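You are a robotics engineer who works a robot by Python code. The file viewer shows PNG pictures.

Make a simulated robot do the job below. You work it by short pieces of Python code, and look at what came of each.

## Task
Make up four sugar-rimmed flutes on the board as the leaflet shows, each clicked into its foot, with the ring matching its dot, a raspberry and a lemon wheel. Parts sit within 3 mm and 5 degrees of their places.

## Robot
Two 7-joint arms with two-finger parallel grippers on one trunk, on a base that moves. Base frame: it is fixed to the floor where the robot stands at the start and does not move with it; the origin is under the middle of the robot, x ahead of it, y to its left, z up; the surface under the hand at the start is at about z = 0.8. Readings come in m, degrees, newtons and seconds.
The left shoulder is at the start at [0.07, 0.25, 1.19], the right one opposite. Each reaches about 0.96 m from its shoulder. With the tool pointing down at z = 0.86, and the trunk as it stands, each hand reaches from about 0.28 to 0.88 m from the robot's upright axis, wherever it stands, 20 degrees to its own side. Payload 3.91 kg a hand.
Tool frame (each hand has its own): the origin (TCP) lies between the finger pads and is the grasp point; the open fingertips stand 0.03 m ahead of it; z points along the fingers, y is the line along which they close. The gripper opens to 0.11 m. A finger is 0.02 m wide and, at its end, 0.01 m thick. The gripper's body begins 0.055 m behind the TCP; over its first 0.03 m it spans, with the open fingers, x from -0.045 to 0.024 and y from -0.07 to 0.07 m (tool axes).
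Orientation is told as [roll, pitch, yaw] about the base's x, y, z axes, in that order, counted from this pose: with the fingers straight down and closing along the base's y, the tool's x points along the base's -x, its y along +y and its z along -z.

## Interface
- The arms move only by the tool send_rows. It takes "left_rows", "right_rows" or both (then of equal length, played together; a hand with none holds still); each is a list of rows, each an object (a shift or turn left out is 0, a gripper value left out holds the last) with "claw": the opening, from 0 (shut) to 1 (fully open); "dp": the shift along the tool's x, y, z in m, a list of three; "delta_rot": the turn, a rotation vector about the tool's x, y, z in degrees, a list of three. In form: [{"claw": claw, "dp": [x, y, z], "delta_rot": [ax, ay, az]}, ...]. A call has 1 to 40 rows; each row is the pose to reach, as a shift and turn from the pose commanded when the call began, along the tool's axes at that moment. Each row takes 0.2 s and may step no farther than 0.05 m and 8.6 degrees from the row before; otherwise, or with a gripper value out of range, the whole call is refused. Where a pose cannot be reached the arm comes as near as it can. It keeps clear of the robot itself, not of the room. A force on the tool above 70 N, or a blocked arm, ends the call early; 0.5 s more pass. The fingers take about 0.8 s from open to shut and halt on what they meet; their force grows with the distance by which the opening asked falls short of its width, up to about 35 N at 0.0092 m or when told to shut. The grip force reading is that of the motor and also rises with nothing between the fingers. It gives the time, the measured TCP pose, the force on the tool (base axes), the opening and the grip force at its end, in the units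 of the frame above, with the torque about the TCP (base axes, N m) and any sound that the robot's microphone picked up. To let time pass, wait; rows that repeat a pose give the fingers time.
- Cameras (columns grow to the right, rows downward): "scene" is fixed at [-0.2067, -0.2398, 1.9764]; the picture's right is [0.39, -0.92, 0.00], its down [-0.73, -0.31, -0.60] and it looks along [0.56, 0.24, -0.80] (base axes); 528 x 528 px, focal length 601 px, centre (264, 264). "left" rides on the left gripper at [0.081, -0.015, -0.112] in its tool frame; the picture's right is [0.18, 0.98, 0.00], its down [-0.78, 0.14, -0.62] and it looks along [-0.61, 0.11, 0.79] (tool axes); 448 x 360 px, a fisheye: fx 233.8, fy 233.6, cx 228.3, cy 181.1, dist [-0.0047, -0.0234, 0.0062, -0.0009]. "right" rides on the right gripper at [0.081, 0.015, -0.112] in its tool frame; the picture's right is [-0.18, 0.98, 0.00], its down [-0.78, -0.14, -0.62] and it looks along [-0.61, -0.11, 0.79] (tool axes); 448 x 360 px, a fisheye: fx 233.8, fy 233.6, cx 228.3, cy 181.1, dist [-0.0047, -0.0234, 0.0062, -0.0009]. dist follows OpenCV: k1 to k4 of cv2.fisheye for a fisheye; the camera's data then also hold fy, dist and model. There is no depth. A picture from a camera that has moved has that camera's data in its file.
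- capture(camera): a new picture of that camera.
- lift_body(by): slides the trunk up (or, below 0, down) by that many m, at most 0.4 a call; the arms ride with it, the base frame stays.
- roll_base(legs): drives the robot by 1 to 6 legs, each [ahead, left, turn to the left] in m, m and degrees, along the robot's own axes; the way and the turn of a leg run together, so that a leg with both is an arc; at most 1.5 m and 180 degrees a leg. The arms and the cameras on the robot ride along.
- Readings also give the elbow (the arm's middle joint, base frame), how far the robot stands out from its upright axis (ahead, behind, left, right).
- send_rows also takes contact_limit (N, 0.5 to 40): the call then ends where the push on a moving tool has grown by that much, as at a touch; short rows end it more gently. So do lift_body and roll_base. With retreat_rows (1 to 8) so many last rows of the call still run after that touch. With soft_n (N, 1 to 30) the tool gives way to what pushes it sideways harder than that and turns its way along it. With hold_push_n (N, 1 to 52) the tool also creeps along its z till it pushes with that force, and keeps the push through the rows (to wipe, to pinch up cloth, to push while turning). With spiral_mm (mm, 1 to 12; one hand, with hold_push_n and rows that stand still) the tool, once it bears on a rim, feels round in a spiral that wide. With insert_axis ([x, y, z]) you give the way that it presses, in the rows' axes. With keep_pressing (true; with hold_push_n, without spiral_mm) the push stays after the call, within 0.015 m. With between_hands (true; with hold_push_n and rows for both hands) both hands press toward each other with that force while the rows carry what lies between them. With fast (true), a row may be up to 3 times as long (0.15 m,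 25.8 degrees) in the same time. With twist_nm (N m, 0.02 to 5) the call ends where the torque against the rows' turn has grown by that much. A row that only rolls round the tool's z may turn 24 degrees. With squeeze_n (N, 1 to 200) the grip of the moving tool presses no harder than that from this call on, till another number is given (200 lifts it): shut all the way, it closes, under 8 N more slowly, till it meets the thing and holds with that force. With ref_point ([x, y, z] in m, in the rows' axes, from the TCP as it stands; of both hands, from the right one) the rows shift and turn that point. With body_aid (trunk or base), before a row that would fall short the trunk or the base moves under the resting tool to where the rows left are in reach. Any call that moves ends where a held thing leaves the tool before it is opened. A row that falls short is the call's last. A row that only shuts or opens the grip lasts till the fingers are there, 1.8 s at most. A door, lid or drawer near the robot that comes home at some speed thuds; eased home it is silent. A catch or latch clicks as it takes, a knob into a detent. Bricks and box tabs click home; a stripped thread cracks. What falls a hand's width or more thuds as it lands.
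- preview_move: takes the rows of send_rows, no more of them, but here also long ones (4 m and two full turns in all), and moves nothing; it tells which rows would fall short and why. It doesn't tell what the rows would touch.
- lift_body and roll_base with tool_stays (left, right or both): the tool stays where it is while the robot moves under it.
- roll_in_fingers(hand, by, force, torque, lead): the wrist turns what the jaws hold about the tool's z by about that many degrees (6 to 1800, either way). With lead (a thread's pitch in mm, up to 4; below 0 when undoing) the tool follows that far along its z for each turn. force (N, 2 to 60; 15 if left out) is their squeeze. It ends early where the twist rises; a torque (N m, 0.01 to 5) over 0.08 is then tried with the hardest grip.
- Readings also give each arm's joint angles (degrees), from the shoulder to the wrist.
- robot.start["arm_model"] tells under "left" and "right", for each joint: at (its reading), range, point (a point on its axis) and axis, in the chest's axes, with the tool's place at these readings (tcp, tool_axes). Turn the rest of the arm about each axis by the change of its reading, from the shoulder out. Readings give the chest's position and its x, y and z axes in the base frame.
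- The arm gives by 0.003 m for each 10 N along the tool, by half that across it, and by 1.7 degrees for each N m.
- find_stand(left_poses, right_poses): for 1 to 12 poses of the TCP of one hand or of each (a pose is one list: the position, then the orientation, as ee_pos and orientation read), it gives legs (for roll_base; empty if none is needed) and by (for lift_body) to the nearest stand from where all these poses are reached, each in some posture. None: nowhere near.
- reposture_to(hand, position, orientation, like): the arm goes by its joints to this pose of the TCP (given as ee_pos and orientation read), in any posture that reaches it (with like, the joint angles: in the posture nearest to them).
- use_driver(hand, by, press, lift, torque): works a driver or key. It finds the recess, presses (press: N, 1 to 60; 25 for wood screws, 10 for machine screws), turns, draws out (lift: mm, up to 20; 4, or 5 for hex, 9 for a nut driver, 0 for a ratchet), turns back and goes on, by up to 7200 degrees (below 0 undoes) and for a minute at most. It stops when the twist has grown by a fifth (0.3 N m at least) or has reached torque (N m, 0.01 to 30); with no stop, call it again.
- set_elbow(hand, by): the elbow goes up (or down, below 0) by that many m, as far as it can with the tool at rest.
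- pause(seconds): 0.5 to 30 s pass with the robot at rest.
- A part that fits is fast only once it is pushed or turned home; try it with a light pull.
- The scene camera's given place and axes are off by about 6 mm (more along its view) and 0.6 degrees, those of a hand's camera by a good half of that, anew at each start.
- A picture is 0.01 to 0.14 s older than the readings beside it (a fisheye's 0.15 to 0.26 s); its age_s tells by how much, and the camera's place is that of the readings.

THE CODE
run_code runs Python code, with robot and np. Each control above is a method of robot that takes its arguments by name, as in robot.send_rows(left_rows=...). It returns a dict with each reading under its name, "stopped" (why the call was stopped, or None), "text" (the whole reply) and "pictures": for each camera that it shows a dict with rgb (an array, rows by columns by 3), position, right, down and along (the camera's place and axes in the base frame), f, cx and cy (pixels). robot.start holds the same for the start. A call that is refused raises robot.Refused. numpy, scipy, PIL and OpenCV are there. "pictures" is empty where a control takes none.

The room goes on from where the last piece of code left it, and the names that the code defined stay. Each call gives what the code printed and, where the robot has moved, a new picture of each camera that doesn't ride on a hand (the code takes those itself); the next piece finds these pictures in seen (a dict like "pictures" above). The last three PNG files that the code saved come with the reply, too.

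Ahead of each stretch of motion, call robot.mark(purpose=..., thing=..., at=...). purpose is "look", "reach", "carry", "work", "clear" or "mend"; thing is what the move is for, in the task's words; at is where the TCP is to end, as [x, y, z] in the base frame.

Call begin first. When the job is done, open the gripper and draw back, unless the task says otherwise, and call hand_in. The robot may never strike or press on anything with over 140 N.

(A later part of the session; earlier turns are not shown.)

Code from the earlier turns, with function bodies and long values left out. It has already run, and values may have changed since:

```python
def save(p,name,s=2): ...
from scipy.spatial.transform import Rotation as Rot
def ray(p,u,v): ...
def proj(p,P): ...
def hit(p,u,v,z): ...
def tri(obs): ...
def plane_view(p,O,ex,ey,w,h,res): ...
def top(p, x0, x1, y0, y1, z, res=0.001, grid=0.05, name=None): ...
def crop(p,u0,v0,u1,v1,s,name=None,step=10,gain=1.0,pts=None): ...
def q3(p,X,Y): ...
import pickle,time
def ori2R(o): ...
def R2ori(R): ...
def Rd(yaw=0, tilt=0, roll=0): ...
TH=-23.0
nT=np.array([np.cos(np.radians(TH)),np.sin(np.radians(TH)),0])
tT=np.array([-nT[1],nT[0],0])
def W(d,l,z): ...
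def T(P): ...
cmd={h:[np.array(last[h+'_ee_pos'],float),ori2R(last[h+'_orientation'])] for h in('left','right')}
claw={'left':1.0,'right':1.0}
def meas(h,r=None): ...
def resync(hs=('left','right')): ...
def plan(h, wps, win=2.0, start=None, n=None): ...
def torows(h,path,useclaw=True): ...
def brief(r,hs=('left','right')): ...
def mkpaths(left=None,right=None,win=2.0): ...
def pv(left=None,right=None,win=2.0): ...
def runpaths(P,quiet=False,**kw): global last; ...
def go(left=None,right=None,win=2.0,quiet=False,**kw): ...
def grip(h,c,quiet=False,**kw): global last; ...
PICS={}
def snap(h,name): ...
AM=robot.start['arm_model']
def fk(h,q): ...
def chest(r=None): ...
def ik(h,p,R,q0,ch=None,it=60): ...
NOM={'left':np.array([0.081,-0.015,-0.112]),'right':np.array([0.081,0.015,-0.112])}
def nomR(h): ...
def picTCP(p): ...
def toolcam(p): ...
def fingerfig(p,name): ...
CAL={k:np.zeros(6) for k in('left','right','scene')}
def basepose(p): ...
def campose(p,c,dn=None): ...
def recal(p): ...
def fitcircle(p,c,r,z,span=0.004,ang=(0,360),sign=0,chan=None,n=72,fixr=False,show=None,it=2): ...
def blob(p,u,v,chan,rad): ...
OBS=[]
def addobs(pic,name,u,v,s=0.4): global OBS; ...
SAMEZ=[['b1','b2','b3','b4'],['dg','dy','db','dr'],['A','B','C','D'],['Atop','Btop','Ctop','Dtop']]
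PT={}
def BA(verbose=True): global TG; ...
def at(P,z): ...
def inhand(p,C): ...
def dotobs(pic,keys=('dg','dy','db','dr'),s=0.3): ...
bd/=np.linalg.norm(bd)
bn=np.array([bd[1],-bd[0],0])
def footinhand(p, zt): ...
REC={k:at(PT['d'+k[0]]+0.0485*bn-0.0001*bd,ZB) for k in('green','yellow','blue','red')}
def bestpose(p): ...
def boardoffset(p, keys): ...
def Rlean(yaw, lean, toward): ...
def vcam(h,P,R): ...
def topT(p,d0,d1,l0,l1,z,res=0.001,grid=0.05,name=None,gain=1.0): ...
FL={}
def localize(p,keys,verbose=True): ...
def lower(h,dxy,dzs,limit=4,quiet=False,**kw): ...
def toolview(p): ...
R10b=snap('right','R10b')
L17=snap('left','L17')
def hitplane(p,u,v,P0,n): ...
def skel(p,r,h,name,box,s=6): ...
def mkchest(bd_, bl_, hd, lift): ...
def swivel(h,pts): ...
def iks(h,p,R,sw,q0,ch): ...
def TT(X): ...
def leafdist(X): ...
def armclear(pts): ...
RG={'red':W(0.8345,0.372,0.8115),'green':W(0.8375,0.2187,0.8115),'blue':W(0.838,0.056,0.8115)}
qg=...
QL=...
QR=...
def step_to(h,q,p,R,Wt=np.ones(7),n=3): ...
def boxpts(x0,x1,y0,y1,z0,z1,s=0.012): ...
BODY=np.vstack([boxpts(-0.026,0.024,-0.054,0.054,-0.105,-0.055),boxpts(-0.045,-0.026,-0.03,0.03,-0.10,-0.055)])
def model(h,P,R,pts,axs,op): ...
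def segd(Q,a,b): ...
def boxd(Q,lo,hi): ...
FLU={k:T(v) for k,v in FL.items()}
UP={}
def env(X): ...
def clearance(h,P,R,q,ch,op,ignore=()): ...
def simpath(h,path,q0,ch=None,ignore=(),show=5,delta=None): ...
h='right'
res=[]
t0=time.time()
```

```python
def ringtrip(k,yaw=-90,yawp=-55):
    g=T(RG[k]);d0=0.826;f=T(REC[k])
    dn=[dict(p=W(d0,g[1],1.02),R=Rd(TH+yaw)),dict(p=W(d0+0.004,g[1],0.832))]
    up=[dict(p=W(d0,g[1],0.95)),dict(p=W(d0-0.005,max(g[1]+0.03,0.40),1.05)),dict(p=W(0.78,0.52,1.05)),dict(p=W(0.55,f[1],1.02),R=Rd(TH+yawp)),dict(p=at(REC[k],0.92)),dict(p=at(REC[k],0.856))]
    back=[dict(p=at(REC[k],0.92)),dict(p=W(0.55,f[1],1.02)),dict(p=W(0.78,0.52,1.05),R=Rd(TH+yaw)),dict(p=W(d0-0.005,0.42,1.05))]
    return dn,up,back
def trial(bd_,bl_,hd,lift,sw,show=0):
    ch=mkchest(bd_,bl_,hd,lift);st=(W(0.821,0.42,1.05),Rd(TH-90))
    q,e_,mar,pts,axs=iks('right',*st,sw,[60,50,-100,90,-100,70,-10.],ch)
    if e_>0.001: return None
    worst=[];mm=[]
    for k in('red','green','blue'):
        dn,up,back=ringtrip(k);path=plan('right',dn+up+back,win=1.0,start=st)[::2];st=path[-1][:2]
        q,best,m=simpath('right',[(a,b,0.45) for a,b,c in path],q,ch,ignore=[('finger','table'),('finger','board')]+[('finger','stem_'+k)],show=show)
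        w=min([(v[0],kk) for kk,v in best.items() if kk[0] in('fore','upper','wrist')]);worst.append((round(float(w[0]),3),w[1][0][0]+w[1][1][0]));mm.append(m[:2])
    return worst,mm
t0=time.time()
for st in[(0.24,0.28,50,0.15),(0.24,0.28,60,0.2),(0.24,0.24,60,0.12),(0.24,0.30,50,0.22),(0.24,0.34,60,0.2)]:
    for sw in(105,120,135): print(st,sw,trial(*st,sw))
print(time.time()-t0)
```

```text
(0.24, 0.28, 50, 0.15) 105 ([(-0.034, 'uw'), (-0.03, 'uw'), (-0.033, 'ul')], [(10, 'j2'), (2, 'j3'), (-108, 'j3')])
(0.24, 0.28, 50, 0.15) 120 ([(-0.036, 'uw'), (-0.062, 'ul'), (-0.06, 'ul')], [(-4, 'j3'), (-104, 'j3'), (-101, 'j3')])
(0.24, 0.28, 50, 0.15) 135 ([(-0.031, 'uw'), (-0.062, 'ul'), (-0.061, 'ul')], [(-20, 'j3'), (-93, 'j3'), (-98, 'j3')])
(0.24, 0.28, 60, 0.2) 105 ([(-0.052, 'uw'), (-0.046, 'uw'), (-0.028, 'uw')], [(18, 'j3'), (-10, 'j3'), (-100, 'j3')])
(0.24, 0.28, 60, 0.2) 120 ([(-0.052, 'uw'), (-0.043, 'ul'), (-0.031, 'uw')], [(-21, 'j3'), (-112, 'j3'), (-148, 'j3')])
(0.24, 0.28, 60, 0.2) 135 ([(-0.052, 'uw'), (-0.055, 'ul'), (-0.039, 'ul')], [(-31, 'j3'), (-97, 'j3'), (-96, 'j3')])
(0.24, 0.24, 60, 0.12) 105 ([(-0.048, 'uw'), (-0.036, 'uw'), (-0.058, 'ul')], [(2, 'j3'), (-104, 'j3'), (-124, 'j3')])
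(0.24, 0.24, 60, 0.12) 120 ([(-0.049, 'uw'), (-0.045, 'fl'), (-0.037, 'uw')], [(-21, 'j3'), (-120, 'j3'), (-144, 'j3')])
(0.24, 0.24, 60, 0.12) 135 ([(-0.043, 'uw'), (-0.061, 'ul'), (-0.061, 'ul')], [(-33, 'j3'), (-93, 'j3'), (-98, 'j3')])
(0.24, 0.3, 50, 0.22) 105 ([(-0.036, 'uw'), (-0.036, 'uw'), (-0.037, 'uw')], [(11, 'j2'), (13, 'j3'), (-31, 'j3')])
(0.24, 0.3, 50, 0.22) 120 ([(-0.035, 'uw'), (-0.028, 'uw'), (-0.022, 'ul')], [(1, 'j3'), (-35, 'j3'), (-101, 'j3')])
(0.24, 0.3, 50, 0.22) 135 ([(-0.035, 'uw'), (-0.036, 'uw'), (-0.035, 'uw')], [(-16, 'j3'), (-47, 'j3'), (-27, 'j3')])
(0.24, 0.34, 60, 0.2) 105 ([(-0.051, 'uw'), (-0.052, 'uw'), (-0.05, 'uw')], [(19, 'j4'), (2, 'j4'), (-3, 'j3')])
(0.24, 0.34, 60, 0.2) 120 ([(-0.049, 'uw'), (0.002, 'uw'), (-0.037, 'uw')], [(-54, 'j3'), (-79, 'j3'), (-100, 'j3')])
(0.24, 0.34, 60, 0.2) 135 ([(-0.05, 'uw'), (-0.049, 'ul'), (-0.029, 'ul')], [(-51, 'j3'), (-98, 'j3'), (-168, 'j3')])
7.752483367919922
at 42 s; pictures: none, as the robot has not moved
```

```python
def vert(h,k,stand,sw,show=0,d0=0.827):
    ch=mkchest(*stand);g=T(RG[k]);yaw=90 if h=='left' else -90;st=(W(d0,g[1],1.125),Rd(TH+yaw))
    q,e_,mar,pts,axs=iks(h,*st,sw,[70,40,-100,90,-90,80,-20.],ch)
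    if e_>0.001: return None
    path=plan(h,[dict(p=W(d0,g[1],0.832))],win=0.01,start=st)
    q2,best,m=simpath(h,[(a,b,0.5) for a,b,c in path],q,ch,ignore=[('finger','table')],show=show)
    w=min([(v[0],kk) for kk,v in best.items() if kk[0] in('fore','upper')])
    return '%s %.3f %s mar%s sw%.0f'%(k,w[0],w[1][0][0]+w[1][1][0],m[:2],swivel(h,fk(h,q2)[2]))
for stand in[(0.31,0.22,0,0.2),(0.31,0.22,0,0.3),(0.33,0.22,0,0.25),(0.33,0.26,0,0.25)]:
    for sw in(90,105,120): print(stand,sw,vert('left','red',stand,sw),'|',vert('right','blue',stand,sw),'|',vert('left','green',stand,sw))
print(vert('left','red',(0.33,0.22,0,0.25),110,show=10));print(vert('right','blue',(0.33,0.22,0,0.25),110,show=10))
```

```text
(0.31, 0.22, 0, 0.2) 90 red 0.010 fl mar(33, 'j6') sw94 | blue 0.012 fl mar(33, 'j6') sw94 | green 0.010 fl mar(33, 'j6') sw90
(0.31, 0.22, 0, 0.2) 105 red 0.020 fl mar(26, 'j3') sw110 | blue 0.021 fl mar(26, 'j3') sw111 | green 0.025 fl mar(26, 'j3') sw105
(0.31, 0.22, 0, 0.2) 120 red 0.030 fl mar(11, 'j3') sw126 | blue 0.030 fl mar(10, 'j3') sw126 | green 0.033 fl mar(13, 'j3') sw121
(0.31, 0.22, 0, 0.3) 90 red 0.006 fl mar(40, 'j6') sw93 | blue 0.006 fl mar(40, 'j6') sw94 | green 0.009 fl mar(28, 'j2') sw89
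(0.31, 0.22, 0, 0.3) 105 red 0.018 fl mar(27, 'j3') sw109 | blue 0.018 fl mar(27, 'j3') sw110 | green 0.019 fl mar(25, 'j2') sw103
(0.31, 0.22, 0, 0.3) 120 red 0.027 fl mar(13, 'j3') sw124 | blue 0.026 fl mar(13, 'j3') sw124 | green 0.026 fl mar(13, 'j3') sw117
(0.33, 0.22, 0, 0.25) 90 red 0.012 fl mar(33, 'j4') sw94 | blue 0.013 fl mar(33, 'j4') sw94 | green 0.016 fl mar(33, 'j2') sw90
(0.33, 0.22, 0, 0.25) 105 red 0.024 fl mar(25, 'j3') sw110 | blue 0.024 fl mar(26, 'j3') sw110 | green 0.028 fl mar(25, 'j3') sw105
(0.33, 0.22, 0, 0.25) 120 red 0.033 fw mar(11, 'j3') sw125 | blue 0.033 fl mar(11, 'j3') sw125 | green 0.033 fw mar(12, 'j3') sw120
(0.33, 0.26, 0, 0.25) 90 red 0.016 fl mar(35, 'j4') sw93 | blue 0.008 fl mar(32, 'j4') sw96 | green 0.016 fl mar(27, 'j2') sw89
(0.33, 0.26, 0, 0.25) 105 red 0.026 fl mar(25, 'j3') sw108 | blue 0.021 fl mar(26, 'j3') sw112 | green 0.028 fl mar(24, 'j2') sw104
(0.33, 0.26, 0, 0.25) 120 red 0.033 fw mar(11, 'j3') sw123 | blue 0.031 fl mar(10, 'j3') sw127 | green 0.033 fw mar(12, 'j3') sw119
left rows 7 margin (20, 'j3', 6) end q [  68.   23. -127.   82. -111.   45.  -16.] swivel 115  clear: ['wrist-wall 0.015@2', 'body-wall 0.021@0', 'finger-gusset 0.022@6', 'body-gusset 0.023@6', 'fore-leaf 0.027@6', 'wrist-leaf 0.028@5', 'finger-wall 0.030@0', 'fore-wall 0.033@0', 'body-leaf 0.033@2', 'flange-wall 0.037@0']
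red 0.027 fl mar(20, 'j3') sw115
right rows 7 margin (20, 'j3', 6) end q [  68.   24. -127.   83. -111.   44.  -16.] swivel 115  clear: ['body-sill 0.010@6', 'wrist-wall 0.015@2', 'finger-sill 0.017@5', 'body-wall 0.021@0', 'body-gusset 0.025@6', 'fore-leaf 0.027@6', 'finger-gusset 0.028@6', 'wrist-leaf 0.028@5', 'finger-wall 0.029@0', 'fore-wall 0.033@0']
blue 0.027 fl mar(20, 'j3') sw115
at 42 s; pictures: none, as the robot has not moved
```

```python
robot.mark(purpose='clear',thing='foot',at=list(cmd['left'][0]+[0,0,0.07]))
grip('left',0.034,True)
cmd['left'][0]=bestpose(L17)[0].copy()
ZS=0.8587
offR=np.array([0.0013,-0.0001,0.0337]);RR=Rd(-13)
tR=at(REC['yellow']+[0.0005,-0.0002,0],ZS+0.006)-RR@offR
cmd['right'][0]=R10b['bp'][0].copy()
lw=[dict(p=cmd['left'][0]+[0,0,0.05],v=0.03),dict(p=W(0.43,0.79,0.95),c=0.05),dict(t=3)]
rw=[dict(p=cmd['right'][0]+[0,0,0.05],v=0.035),dict(p=W(0.40,0.45,0.925)),dict(p=tR+[0,0,0.025],R=RR),dict(p=tR+[0,0,0.007],v=0.02),dict(p=tR,v=0.007),dict(t=1.2)]
r=pv(left=lw,right=rw)
if 'short' not in r['text']:
    robot.mark(purpose='carry',thing='yellow ring onto the yellow foot',at=list(tR))
    go(left=lw,right=rw,win=1.6)
    R11=snap('right','R11');L18=snap('left','L18');localize(R11,('dg','dy','db'));localize(L18,('dy','db','dr'))
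    crop(R11,130,40,330,200,6,'c1.png');save(L18,'L18.png',3)
```

```text
rows 13 every row is in reach
t 45.4 stopped None
left p [0.7023 0.557  0.953 ] T [0.4288 0.7871 0.953 ] ori [-0.1, 0.0, -20.1] err mm [-2.2 -2.2  3. ] deg 0.14 
   F [0.0, 0.1, -0.1] tq [-0.01, -0.01, 0.0] open 0.0503 grip 0.0 q [69.8, 66.6, -76.1, 132.6, -99.2, 91.8, -112.5] elbowT [0.2504 1.1142 1.1384]
right p [0.649  0.3618 0.8993] T [0.456  0.5866 0.8993] ori [0.3, 0.4, -13.1] err mm [0.5 1.5 0.9] deg 0.51 
   F [0.2, 0.7, -0.2] tq [0.01, 0.01, 0.02] open 0.0302 grip 20.3 q [72.9, 8.4, -88.2, 103.8, -106.4, 93.0, -95.0] elbowT [0.4676 0.214  1.0755]
  >> left joints allow a turn about the tool's z of: [60.0, -280.0]
  >> right joints allow a turn about the tool's z of: [280.0, -80.0]
  ** left joints allow a turn about the tool's z of [60.0, -280.0]
  ** right joints allow a turn about the tool's z of [280.0, -80.0]
localize dn [ 1.6  0.9 -1. ] [ 0.   -0.06  0.12] res px [ 0.2  0.2  0.1 -0.  -0.1 -0.1]
localize dn [ 1.3  1.7 -0.5] [ 0.1  -0.08  0.05] res px [ 0.   0.1  0.2  0.   0.1 -0.1]
at 45 s; pictures: scene, c1.png, L18.png
```

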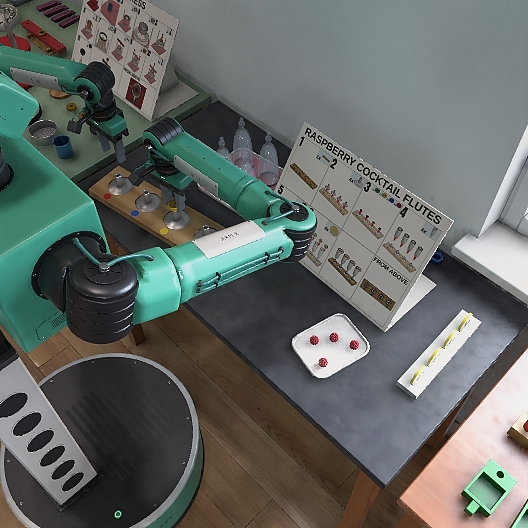

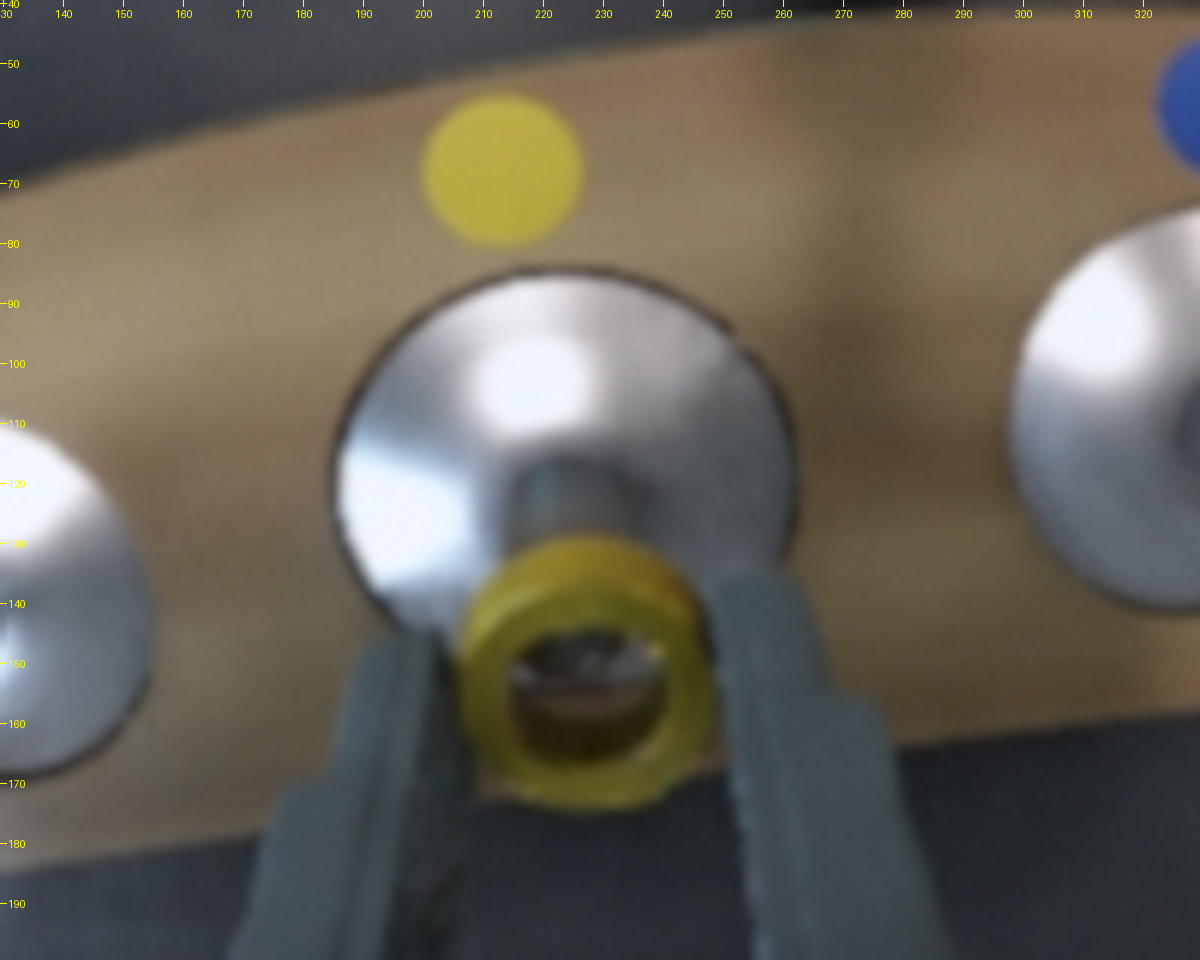

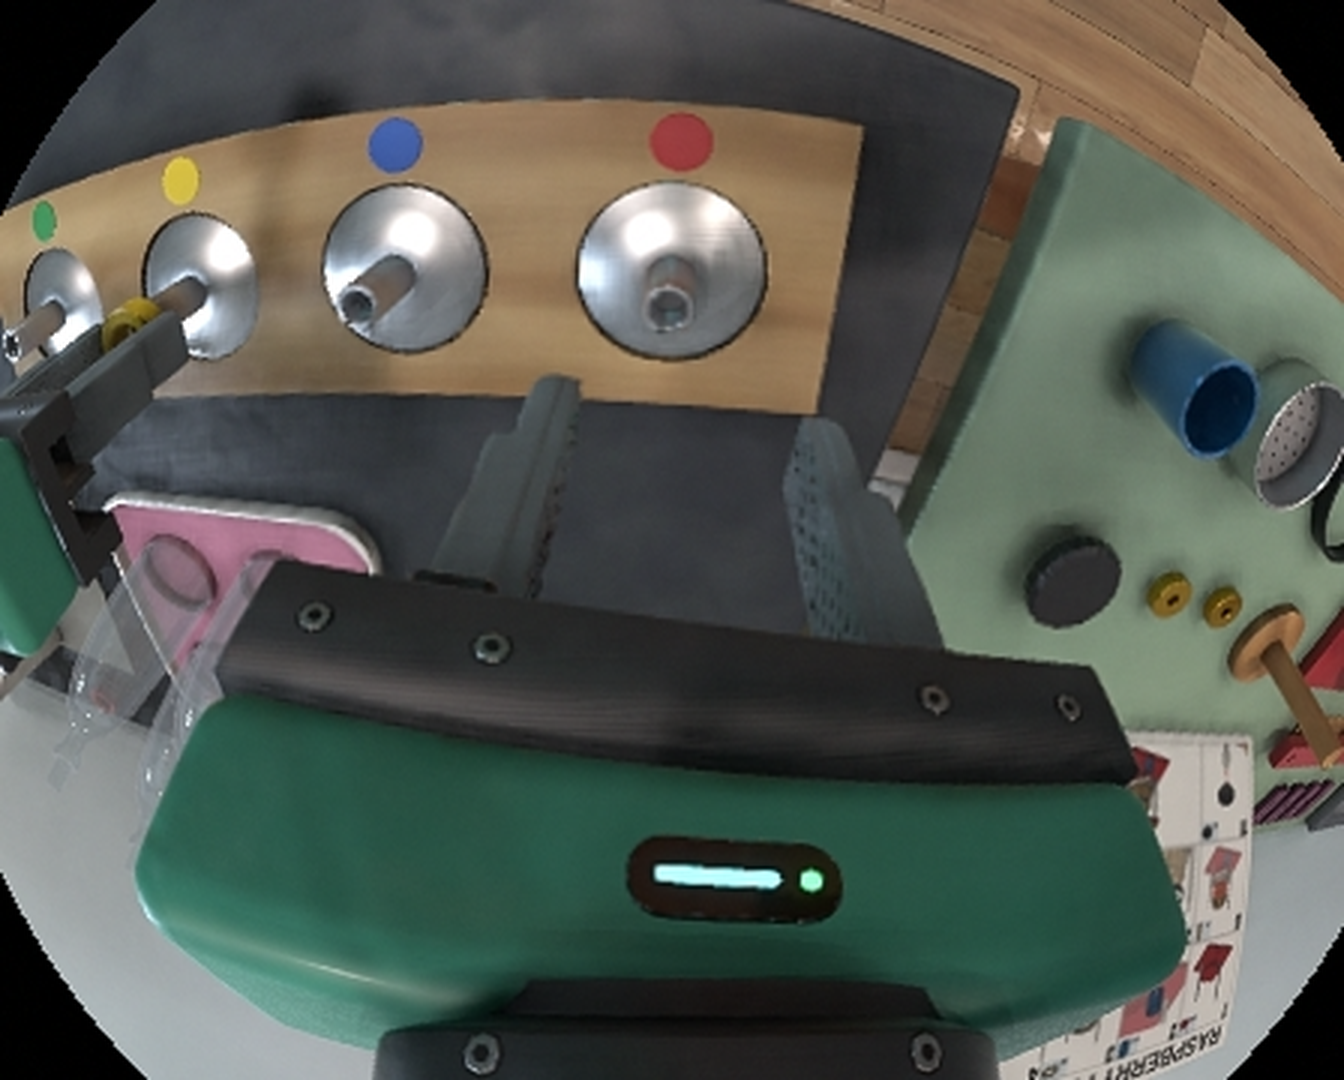

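```python
import io,contextlib
def quietly(f,*a,**k):
    with contextlib.redirect_stdout(io.StringIO()): return f(*a,**k)
for pic,ks in(('L11',('dg','dy','db')),('L17',('dy','db','dr')),('L18',('dg','dy','db','dr')),('R11',('dg','dy','db')),('R8',('dg','dy')),('R7',('dg','dy'))): quietly(dotobs,pic,ks)
def stemfit(p,k,z=None,show=None):
    z=z or ZS;C,rr,res=fitcircle(p,REC[k],0.0058,z,0.0022,sign=1,n=40,show=show);return C,rr,res
for pic,k in(('L17','blue'),('L18','blue'),('L18','red'),('L11','blue'),('R11','blue'),('R11','green'),('L11','green'),('L17','yellow')):
    p=PICS[pic];C,rr,res=stemfit(p,k);print(pic,k,np.round((C-REC[k])*1000,1),round(rr,4),round(res,5),np.round(proj(p,C),1))
for pic,k in(('L17','blue'),('L18','blue'),('L18','red'),('L18','yellow'),('R11','yellow'),('R11','green'),('L11','green'),('L11','blue')):
    p=PICS[pic];C,rr,res=fitcircle(p,REC[k],0.0332,0.8192,0.002,sign=-1,ang=(166-100,166+100));print('disc',pic,k,np.round((C-REC[k])*1000,1),round(rr,4),round(res,5))
q,F=toolview(R11)
C,rr,res=fitcircle(q,[0,0],0.0157,-0.022,0.003,sign=-1,chan=(0,1,-1),ang=(-50,50),fixr=True);print(F@C);C,rr,res=fitcircle(q,[0,0],0.0157,-0.0335,0.003,sign=-1,chan=(0,1,-1),ang=(120,240),fixr=True);print(F@C)
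P_,R=bestpose(R11);print('ring minus recess',(P_+R@offR-REC['yellow'])*1000)
th=np.linspace(0,6.28,30)
crop(R11,190,110,270,185,12,'c1.png',pts=proj(R11,REC['yellow']*[1,1,0]+np.c_[0.008*np.cos(th),0.008*np.sin(th),np.full(30,ZS)]))
```

```text
L17 blue [ 0.6 -2.5 38.1] 0.006 8e-05 [ 83.5 154.1]
L18 blue [ 0.2 -2.3 38.1] 0.0058 9e-05 [118.4 101.9]
L18 red [ 0.  -0.2 38.1] 0.0059 0.0001 [222.2 102.5]
L11 blue [ 0.4 -1.3 38.1] 0.0057 0.00036 [357.3 165.1]
R11 blue [ 0.7 -1.2 38.1] 0.0052 0.00027 [350.4 128.2]
R11 green [ 0.1 -0.6 38.1] 0.0052 0.0001 [106.7 163.4]
L11 green [ 0.4 -0.4 38.1] 0.0059 0.0001 [ 91.4 147.9]
L17 yellow [ 1.3 -2.4 38.1] 0.0058 0.00028 [  6.2 154.3]
disc L17 blue [ 0.1 -1.  -1.4] 0.033 9e-05
disc L18 blue [ 0.1 -1.  -1.4] 0.0328 0.00016
disc L18 red [-0.3 -0.  -1.4] 0.0329 0.0001
disc L18 yellow [ 0.6  0.2 -1.4] 0.0326 0.00019
disc R11 yellow [ 0.8 -0.5 -1.4] 0.033 0.0001
disc R11 green [ 1.1  0.7 -1.4] 0.0337 0.00033
disc L11 green [ 0.2  0.9 -1.4] 0.0332 0.00013
disc L11 blue [-0.2 -0.8 -1.4] 0.0326 0.00011
[ 0.0015 -0.0002  0.022 ]
[-0.0003 -0.0003  0.0335]
ring minus recess [ 2.3679  2.6296 43.757 ]
at 45 s; pictures: c1.png
```

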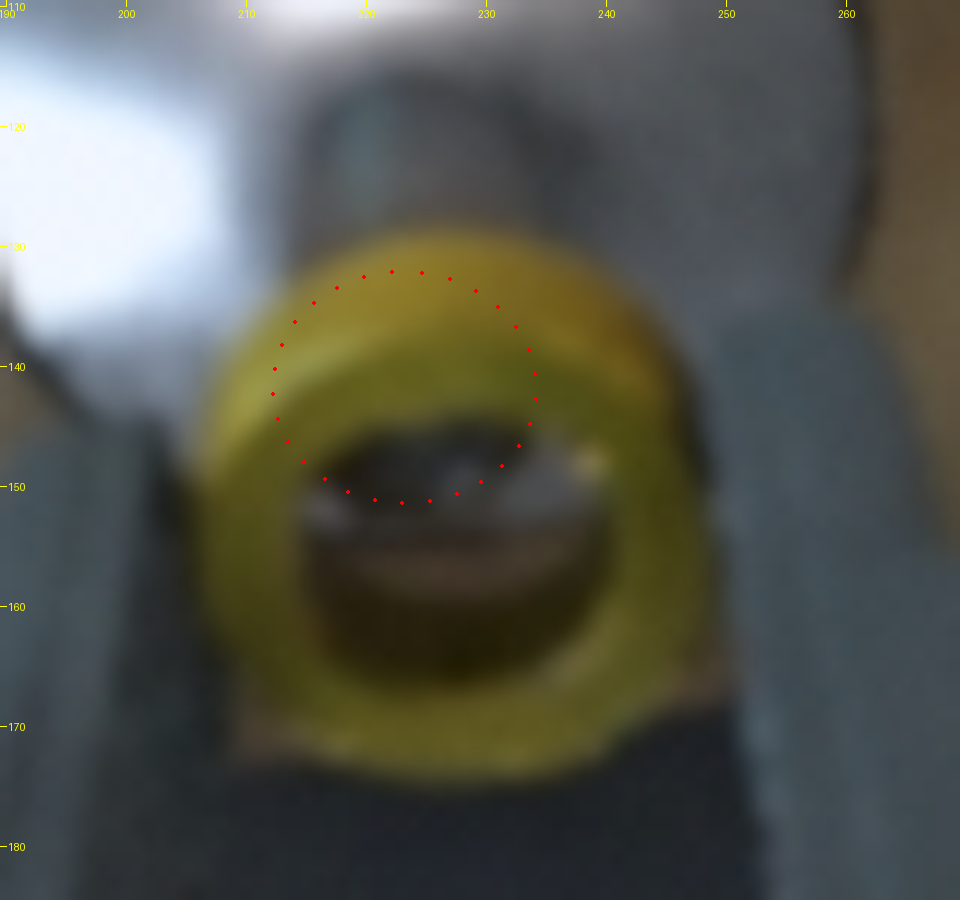

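```python
for pic,k in(('L17','blue'),('L18','blue'),('L18','red'),('L11','green'),('R11','green'),('R11','blue'),('L11','blue')):
    p=PICS[pic];C,rr,res=stemfit(p,k);addobs(pic,'s_'+k,*proj(p,C),0.3 if res<0.00015 else 0.8);PT.setdefault('s_'+k,at(REC[k],ZS))
SAMEZ.append(['s_red','s_blue','s_yellow','s_green'])
quietly(BA,False);print({k:np.round(np.r_[v[:3]*1000,np.degrees(v[3:])],2) for k,v in CAL.items()})
bd=PT['dr']-PT['dg'];bd[2]=0;bd/=np.linalg.norm(bd);bn=np.array([bd[1],-bd[0],0]);BY=np.degrees(np.arctan2(bn[1],bn[0]));ZB=PT['dg'][2]-0.0005
REC={k:at(PT['d'+k[0]]+0.0485*bn-0.0001*bd,ZB) for k in('green','yellow','blue','red')};print(BY,REC,PT['A'],PT['Atop'])
for k in('red','blue','green'): print(k,PT['s_'+k],(PT['s_'+k]-REC[k])*1000)
for k in PICS:
    if 'dn' in PICS[k] and k in {o[0] for o in OBS}: print(k,np.round(PICS[k]['dn'][:3]*1000,1),end=' ')
C,rr,res=fitcircle(R11,REC['yellow'],0.0332,ZB-0.0014,0.002,sign=-1,ang=(166-110,166+110));print('\ndisc',(C-REC['yellow'])*1000,rr)
q,F=toolview(R11)
C1,rr,res=fitcircle(q,[0,0],0.015,-0.022,0.003,sign=-1,chan=(0,1,-1),ang=(-50,50),fixr=True);C2,rr,res=fitcircle(q,[0,0],0.015,-0.0335,0.003,sign=-1,chan=(0,1,-1),ang=(120,240),fixr=True);print(F@C1,F@C2)
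offR=(F@C1+F@C2)/2;offR[2]=0.0337
P_,R=bestpose(R11);e=P_+R@offR-C;print('ring minus foot',e*1000,(P_+R@offR)[2])
```

```text
{'left': array([-3.09,  0.56, -0.59, -0.02, -0.21, -0.22]), 'right': array([ 1.27,  0.09,  0.84,  0.03,  0.12, -0.06]), 'scene': array([ 2.38,  2.37, -2.41, -0.11, -0.01, -0.14])}
-13.830221921580561 {'green': array([0.6217, 0.2631, 0.8214]), 'yellow': array([0.6455, 0.3601, 0.8214]), 'blue': array([0.6694, 0.457 , 0.8214]), 'red': array([0.6933, 0.5539, 0.8214])} [0.5    0.0193 0.8023] [0.4999 0.0192 0.8422]
red [0.693  0.5538 0.8602] [-0.2469 -0.0904 38.8427]
blue [0.6695 0.4553 0.8602] [ 0.072  -1.6796 38.836 ]
green [0.6216 0.2635 0.8602] [-0.0646  0.3845 38.8494]
L0 [ 0.3 -0.3  0.3] R0 [0.  0.2 0. ] L1 [0.1 0.  0. ] R1 [-0.1 -0.3 -0.3] R4 [0.1 0.1 0.2] L4 [-0.2  0.  -0.4] L5 [-0.9 -0.6  0.5] R5 [-0.9 -0.5 -0.4] R7 [ 0.1  0.4 -0.3] R8 [-0.   0.3  0.1] L11 [-0.2 -0.4  1.3] L17 [0.4 0.1 0.1] R11 [ 0.6  0.2 -0.6] L18 [ 0.4  0.9 -0.3] 
disc [ 0.664  -0.4147 -1.4   ] 0.03291028847073587
[ 0.0007 -0.0002  0.022 ] [ 0.0006 -0.0003  0.0335]
ring minus foot [ 2.4464  2.6412 44.7498] 0.8647483776682976
at 45 s; pictures: none, as the robot has not moved
```

```python
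ZS=0.8602
robot.mark(purpose='carry',thing='yellow ring onto the yellow foot',at=list(cmd['right'][0]-[e[0],e[1],0.04]))
r=lower('right',-e,(0.0005,0.001,0.003,0.006,0.009,0.013,0.018,0.023,0.028,0.033,0.037,0.040,0.042),limit=4)
R12=snap('right','R12');P_,R=localize(R12,('dg','dy','db'));print('ring',P_+R@offR,(P_+R@offR-C)*1000)
crop(R12,130,40,330,200,6,'c1.png');L19=snap('left','L19');crop(L19,0,50,110,140,9,'c2.png')
```

```text
t 46.9 stopped stopped in row 5 (right hand): the force on the tool changed by as much as was asked; the commanded pose now lies on the row's line, as far along as the tool got
right p [0.6478 0.3585 0.8969] T [0.4562 0.5831 0.8969] ori [0.2, 0.4, -13.1] err mm [ 1.8  0.9 40.5] deg 0.46 
   F [-0.6, 0.6, -0.6] tq [0.0, 0.0, -0.01] open 0.0302 grip 20.5 q [72.7, 9.1, -88.4, 104.5, -106.6, 92.8, -95.0] elbowT [0.4668 0.2109 1.074 ]
  >> right joints allow a turn about the tool's z of: [280.0, -80.0]
  >> stopped in row 5 (right hand): the force on the tool changed by as much as was asked; the commanded pose now lies on the row's line, as far along as the tool got
  ** right joints allow a turn about the tool's z of [280.0, -80.0]
  ** stopped in row 5 (right hand) the force on the tool changed by as much as was asked; the commanded pose now lies on the row's line, as far along as the tool got
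localize dn [-0.5  0.2 -0.5] [0.   0.01 0.05] res px [ 0.1  0.  -0.   0.  -0.  -0.1]
ring [0.6456 0.3584 0.8624] [-0.5671 -1.2871 42.4499]
at 47 s; pictures: scene, c1.png, c2.png
```

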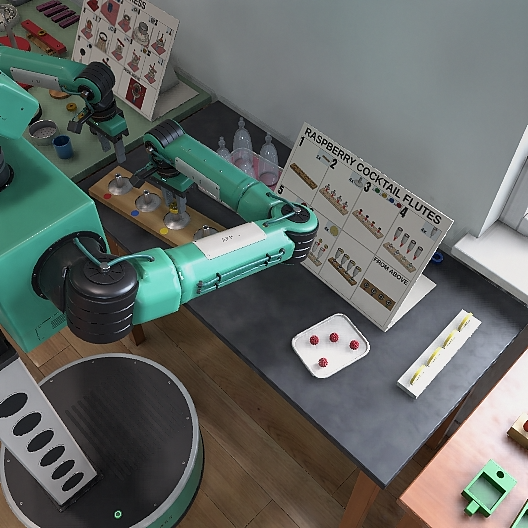

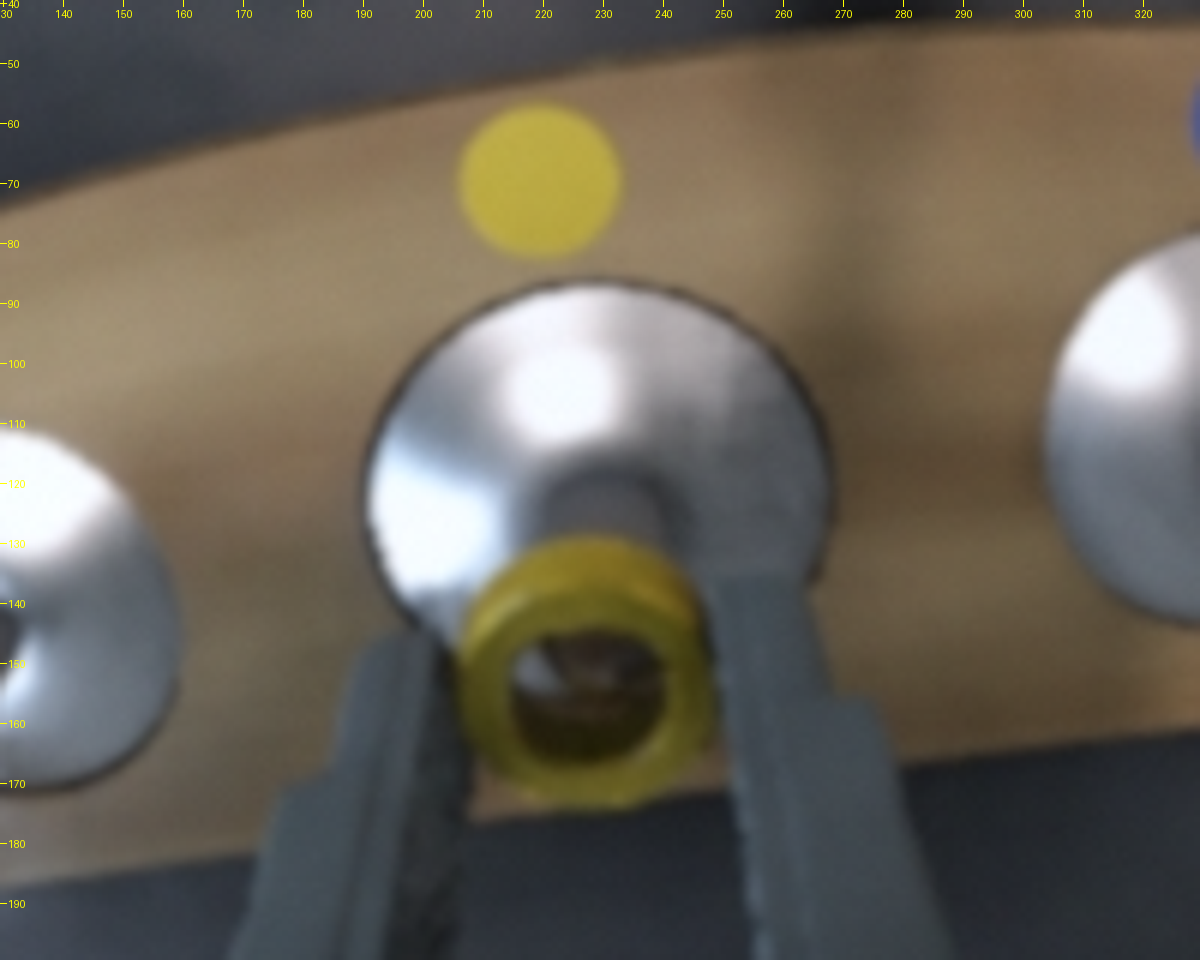

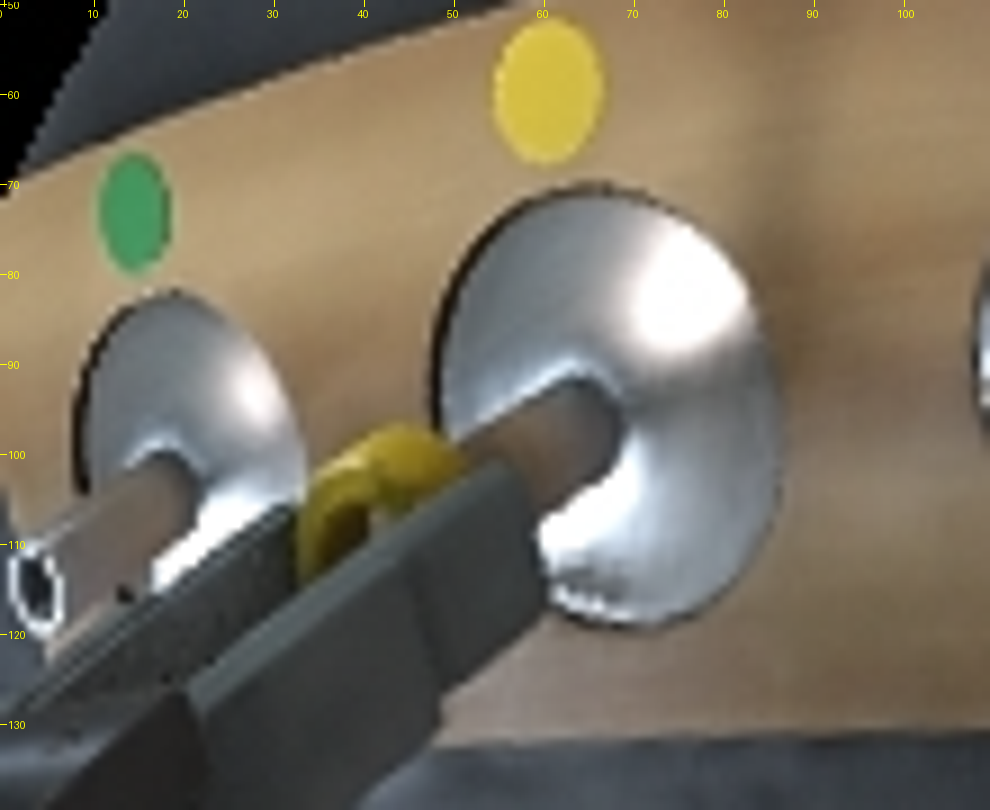

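```python
def nudge(h,d,hold=2):
    c=cmd[h][0]+np.array(d);return runpaths({h:[(c,cmd[h][1],claw[h])]*(1+hold)},True)
def footcenter(p,k,ang=110):
    v=p['position']-REC[k];a0=np.degrees(np.arctan2(v[1],v[0]))
    C,rr,res=fitcircle(p,REC[k],0.033,ZB-0.0014,0.002,sign=-1,ang=(a0-ang,a0+ang),fixr=False);return C
robot.mark(purpose='mend',thing='yellow ring onto the yellow foot',at=list(cmd['right'][0]-[0,0,0.038]))
Cy=footcenter(R12,'yellow');e=P_+R@offR-Cy;print(e*1000)
nudge('right',[-e[0]*0.7,-e[1]*0.7,0],hold=1)
R13=snap('right','R13');P_,R=localize(R13,('dg','dy','db'));Cy=footcenter(R13,'yellow');e=P_+R@offR-Cy;print(e*1000,(P_+R@offR)[2])
if np.hypot(*e[:2])<0.0007:
    r=lower('right',-e*0.5,(0.002,0.005,0.009,0.013,0.018,0.023,0.028,0.033,0.037,0.040),limit=4)
    R14=snap('right','R14');P_,R=localize(R14,('dg','dy','db'));print('ring',P_+R@offR,(P_+R@offR-Cy)*1000)
    crop(R14,130,40,330,200,6,'c1.png')
```

```text
[-0.414  -1.3646 42.4499]
localize dn [-0.3  0.6  0.6] [0.01 0.02 0.06] res px [-0.1  0.1  0.   0.   0.1 -0.1]
[-0.2645 -0.0254 42.2562] 0.8622547691787186
t 49.4 stopped stopped in row 7 (right hand): the force on the tool changed by as much as was asked; the commanded pose now lies on the row's line, as far along as the tool got
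right p [0.6473 0.3582 0.8809] T [0.4559 0.5826 0.8809] ori [0.2, 0.4, -13.1] err mm [-0.9 -1.3 24. ] deg 0.00 
   F [-0.2, -0.5, -0.1] tq [0.0, 0.02, 0.0] open 0.0302 grip 20.4 q [71.7, 9.1, -89.7, 103.7, -107.9, 91.5, -95.4] elbowT [0.4638 0.2099 1.0669]
  >> right joints allow a turn about the tool's z of: [280.0, -80.0]
  >> stopped in row 7 (right hand): the force on the tool changed by as much as was asked; the commanded pose now lies on the row's line, as far along as the tool got
  ** right joints allow a turn about the tool's z of [280.0, -80.0]
  ** stopped in row 7 (right hand) the force on the tool changed by as much as was asked; the commanded pose now lies on the row's line, as far along as the tool got
localize dn [-0.2  0.8 -1.4] [ 0.01 -0.02  0.06] res px [ 0.2  0.   0.  -0.  -0.1 -0.1]
ring [0.6461 0.3585 0.846 ] [ 0.1444 -1.2679 26.0039]
at 49 s; pictures: scene, c1.png
```

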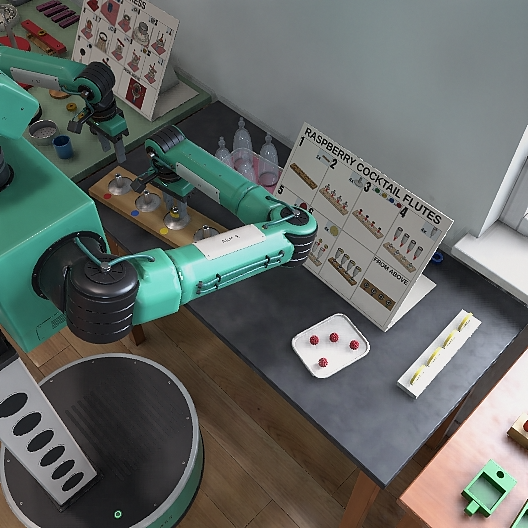

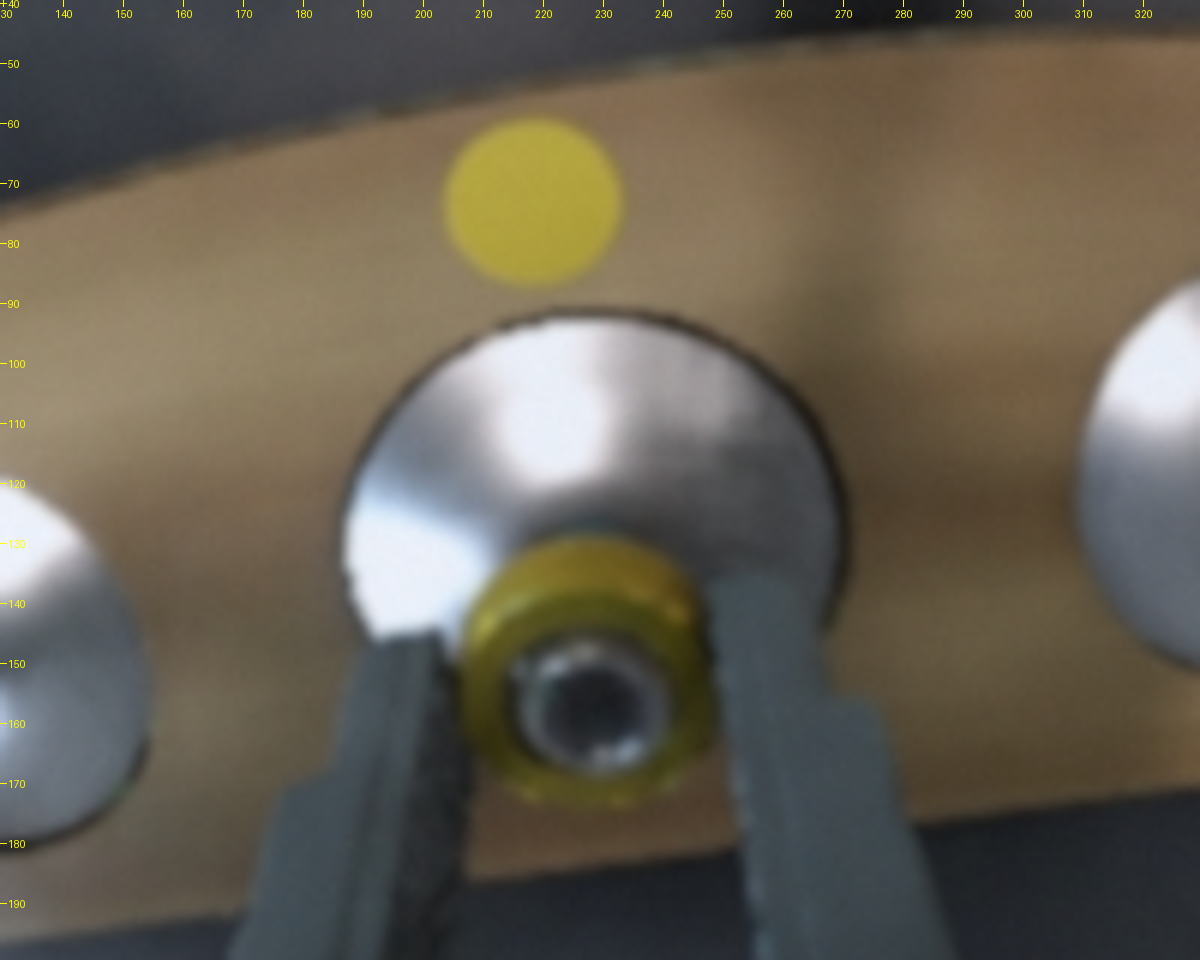

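```python
robot.mark(purpose='carry',thing='yellow ring onto the yellow foot',at=list(cmd['right'][0]-[0,0,0.022]))
r=lower('right',(-0.0001,0.0012),(0.002,0.006,0.011,0.015,0.018,0.021,0.023,0.025),limit=6)
R15=snap('right','R15');P_,R=localize(R15,('dg','dy','db'));print('ring',P_+R@offR,(P_+R@offR-Cy)*1000)
crop(R15,130,40,330,200,6,'c1.png');L19=snap('left','L19');crop(L19,0,50,110,140,9,'c2.png')
```

```text
t 51.6 stopped stopped in row 8 (right hand): the force on the tool changed by as much as was asked; the commanded pose now lies on the row's line, as far along as the tool got
right p [0.6467 0.36   0.8622] T [0.4546 0.5841 0.8622] ori [0.3, 0.4, -13.0] err mm [-0.5  0.6  6.3] deg 0.14 
   F [-0.7, -0.5, -0.2] tq [-0.01, 0.01, 0.03] open 0.0302 grip 19.5 q [70.5, 8.8, -91.1, 102.5, -109.5, 90.0, -95.8] elbowT [0.4613 0.2129 1.0585]
  >> right joints allow a turn about the tool's z of: [280.0, -80.0]
  >> stopped in row 8 (right hand): the force on the tool changed by as much as was asked; the commanded pose now lies on the row's line, as far along as the tool got
  ** right joints allow a turn about the tool's z of [280.0, -80.0]
  ** stopped in row 8 (right hand) the force on the tool changed by as much as was asked; the commanded pose now lies on the row's line, as far along as the tool got
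localize dn [ 0.8  0.2 -1.3] [-0.04 -0.03  0.04] res px [ 0.1  0.1  0.1 -0.  -0.2 -0. ]
ring [0.6467 0.3607 0.8272] [0.8106 0.9313 7.2491]
at 52 s; pictures: scene, c1.png, c2.png
```

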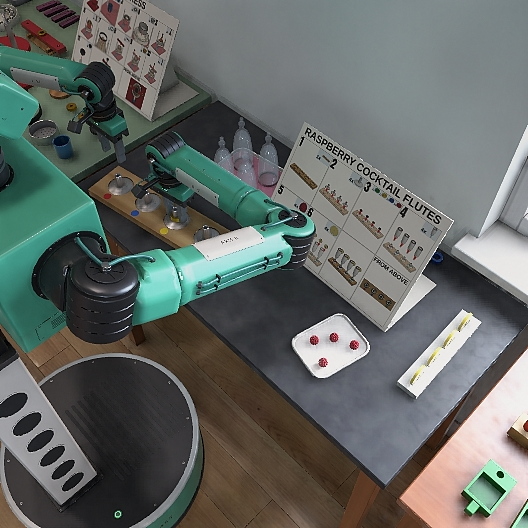

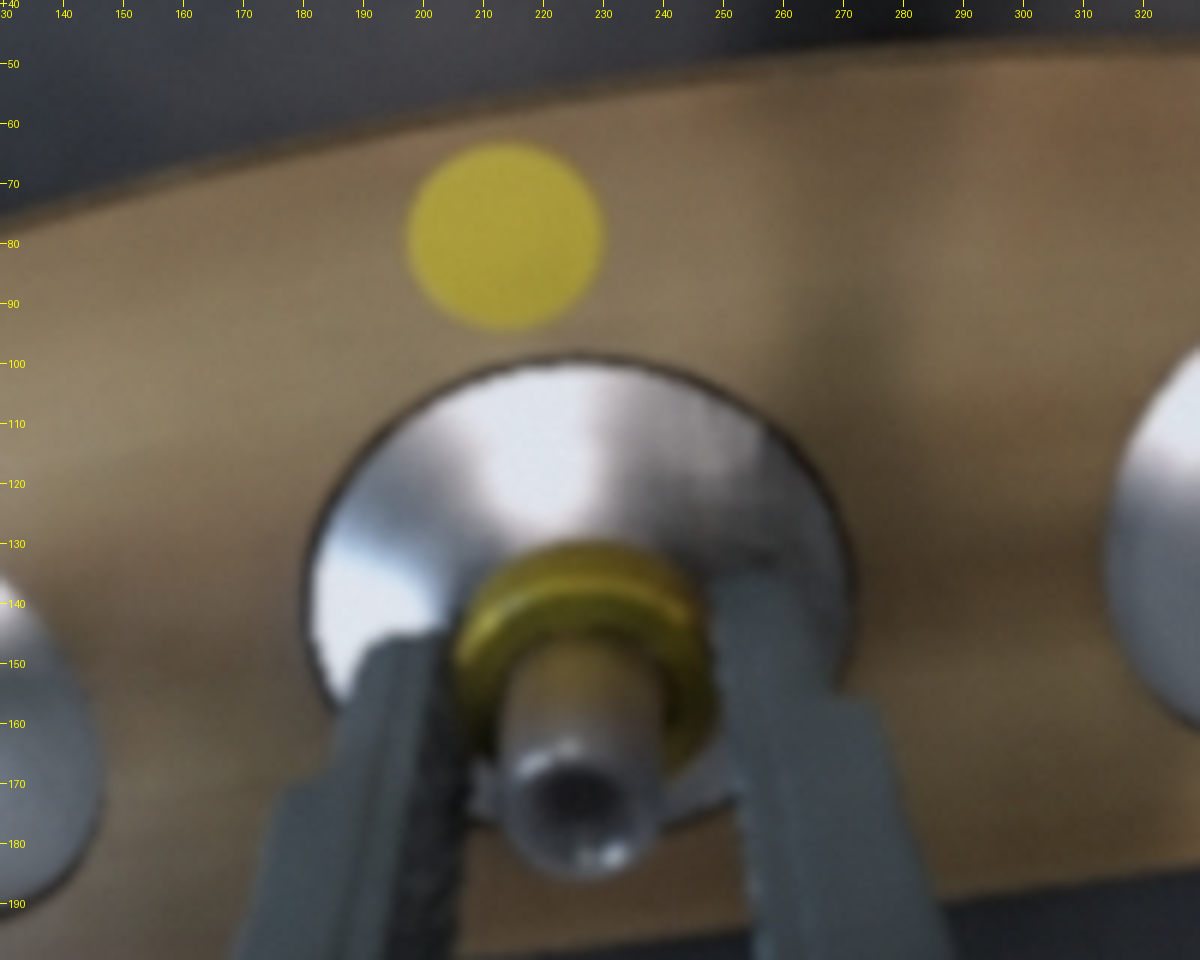

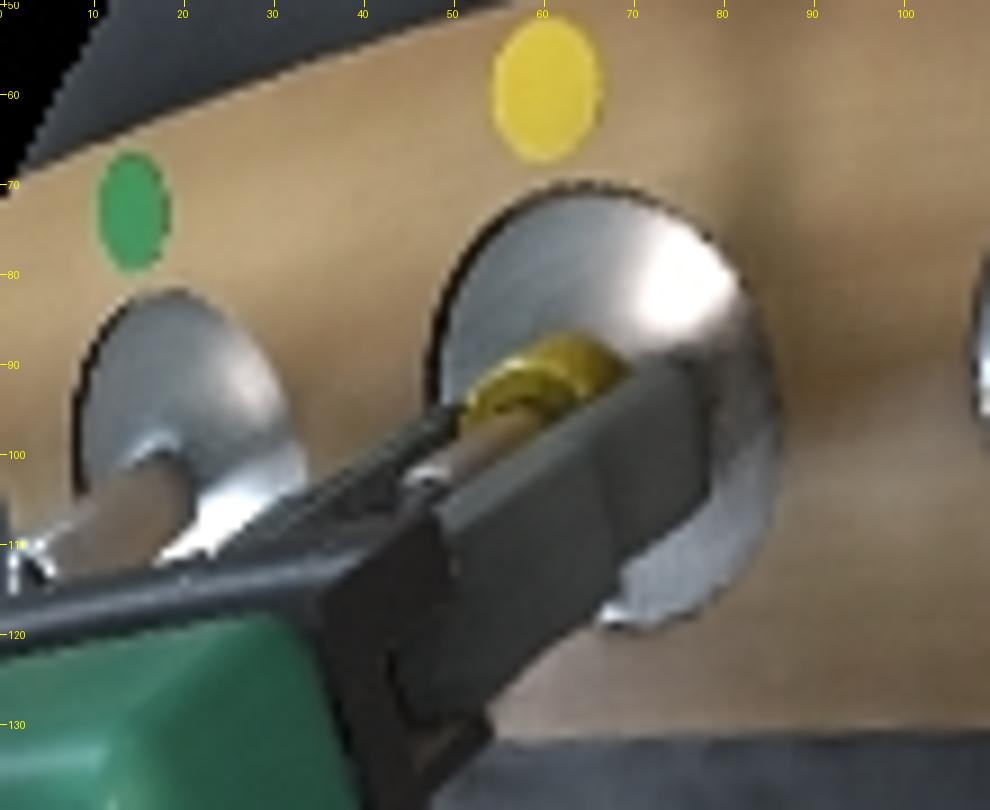

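```python
robot.mark(purpose='clear',thing='yellow ring',at=list(cmd['right'][0]+[0,0,0.06]))
grip('right',0.05,True)
go(right=[dict(p=cmd['right'][0]+[0,0,0.045],v=0.035),dict(p=cmd['right'][0]+[0,0,0.07]-0.05*tT,c=0.058)],win=1.0,quiet=True)
R16=snap('right','R16');crop(R16,130,20,400,200,4,'c1.png')
robot.mark(purpose='reach',thing='red and blue rings behind the leaflet',at=list(W(0.83,0.372,0.832)))
last=robot.lift_body(by=0.25);resync();brief(last);print(last['chest position'],last['trunk travel left (down, up)'],last['stands out'])
ch=chest();bx,by,bh=last['robot x, y, heading'];Rb=Rot.from_euler('z',bh,degrees=True).as_matrix();B0=np.array([bx,by,0])
HOV={}
for h,y,yaw in(('left',0.372-0.22,90),('right',0.056-0.22,-90)):
    P=B0+Rb@np.array([0.46,y,1.135]);R=Rd(bh+yaw)
    q,e_,mar,pts,axs=iks(h,P,R,108,[70,40,-100,90,-90,80,-20.],ch);HOV[h]=(P,R,q);print(h,T(P),np.round(q),e_,mar.min(),T(pts[3]))
    ch2=mkchest(0.33,0.22,0,0.25);g=T(RG['red' if h=='left' else 'blue'])
    path=plan(h,[dict(p=W(0.824,g[1],1.11)),dict(p=W(0.826,g[1],0.832))],win=0.5,start=(W(0.79,g[1],1.135),Rd(TH+yaw)))
    simpath(h,[(a,b,0.52) for a,b,c in path],q,ch2,ignore=[('finger','table')],show=8)
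```

```text
t 57.5 stopped None
left p [0.7034 0.5565 1.2024] T [0.43   0.7871 1.2024] ori [-0.1, 0.0, -20.1] err mm [0. 0. 0.] deg 0.00 
   F [-0.1, -0.4, -0.4] tq [0.02, -0.01, -0.02] open 0.0503 grip 0.1 q [70.0, 66.7, -76.0, 132.7, -98.9, 91.9, -112.5] elbowT [0.2492 1.1128 1.3828]
right p [0.6275 0.3137 1.1807] T [0.455  0.5339 1.1807] ori [0.3, 0.5, -13.1] err mm [0. 0. 0.] deg 0.00 
   F [0.7, 0.5, 0.5] tq [0.03, 0.03, 0.01] open 0.0579 grip 0.0 q [75.4, 15.7, -85.8, 111.4, -102.7, 94.9, -95.1] elbowT [0.465  0.1634 1.3418]
[0.2149, 0.4559, 1.4401] [-0.877, 0.063] [0.521, 0.29, 0.685, 0.398]
left [0.4719 0.6544 1.135 ] [  97.   38. -118.  121.  -97.   67.   -7.] 8.12867233525969e-08 23.396675158280857 [0.4066 0.9888 1.4703]
left rows 8 margin (22, 'j3', 7) end q [  67.   24. -125.   82. -111.   46.  -16.] swivel 113  clear: ['wrist-wall 0.017@7', 'finger-gusset 0.021@7', 'body-wall 0.022@7', 'body-gusset 0.022@7', 'fore-leaf 0.026@7', 'wrist-leaf 0.028@6', 'finger-wall 0.029@7', 'body-leaf 0.031@3']
right [0.4736 0.3384 1.135 ] [  97.   41. -118.  121.  -98.   67.  -10.] 5.817953935839337e-08 22.73119482280549 [0.3994 0.0064 1.4714]
right rows 8 margin (22, 'j3', 7) end q [  67.   25. -125.   83. -112.   45.  -17.] swivel 114  clear: ['body-sill 0.010@7', 'wrist-wall 0.017@7', 'finger-sill 0.017@7', 'body-wall 0.022@7', 'body-gusset 0.024@7', 'fore-leaf 0.025@7', 'finger-gusset 0.027@7', 'wrist-leaf 0.028@6']
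at 57 s; pictures: scene, c1.png
```

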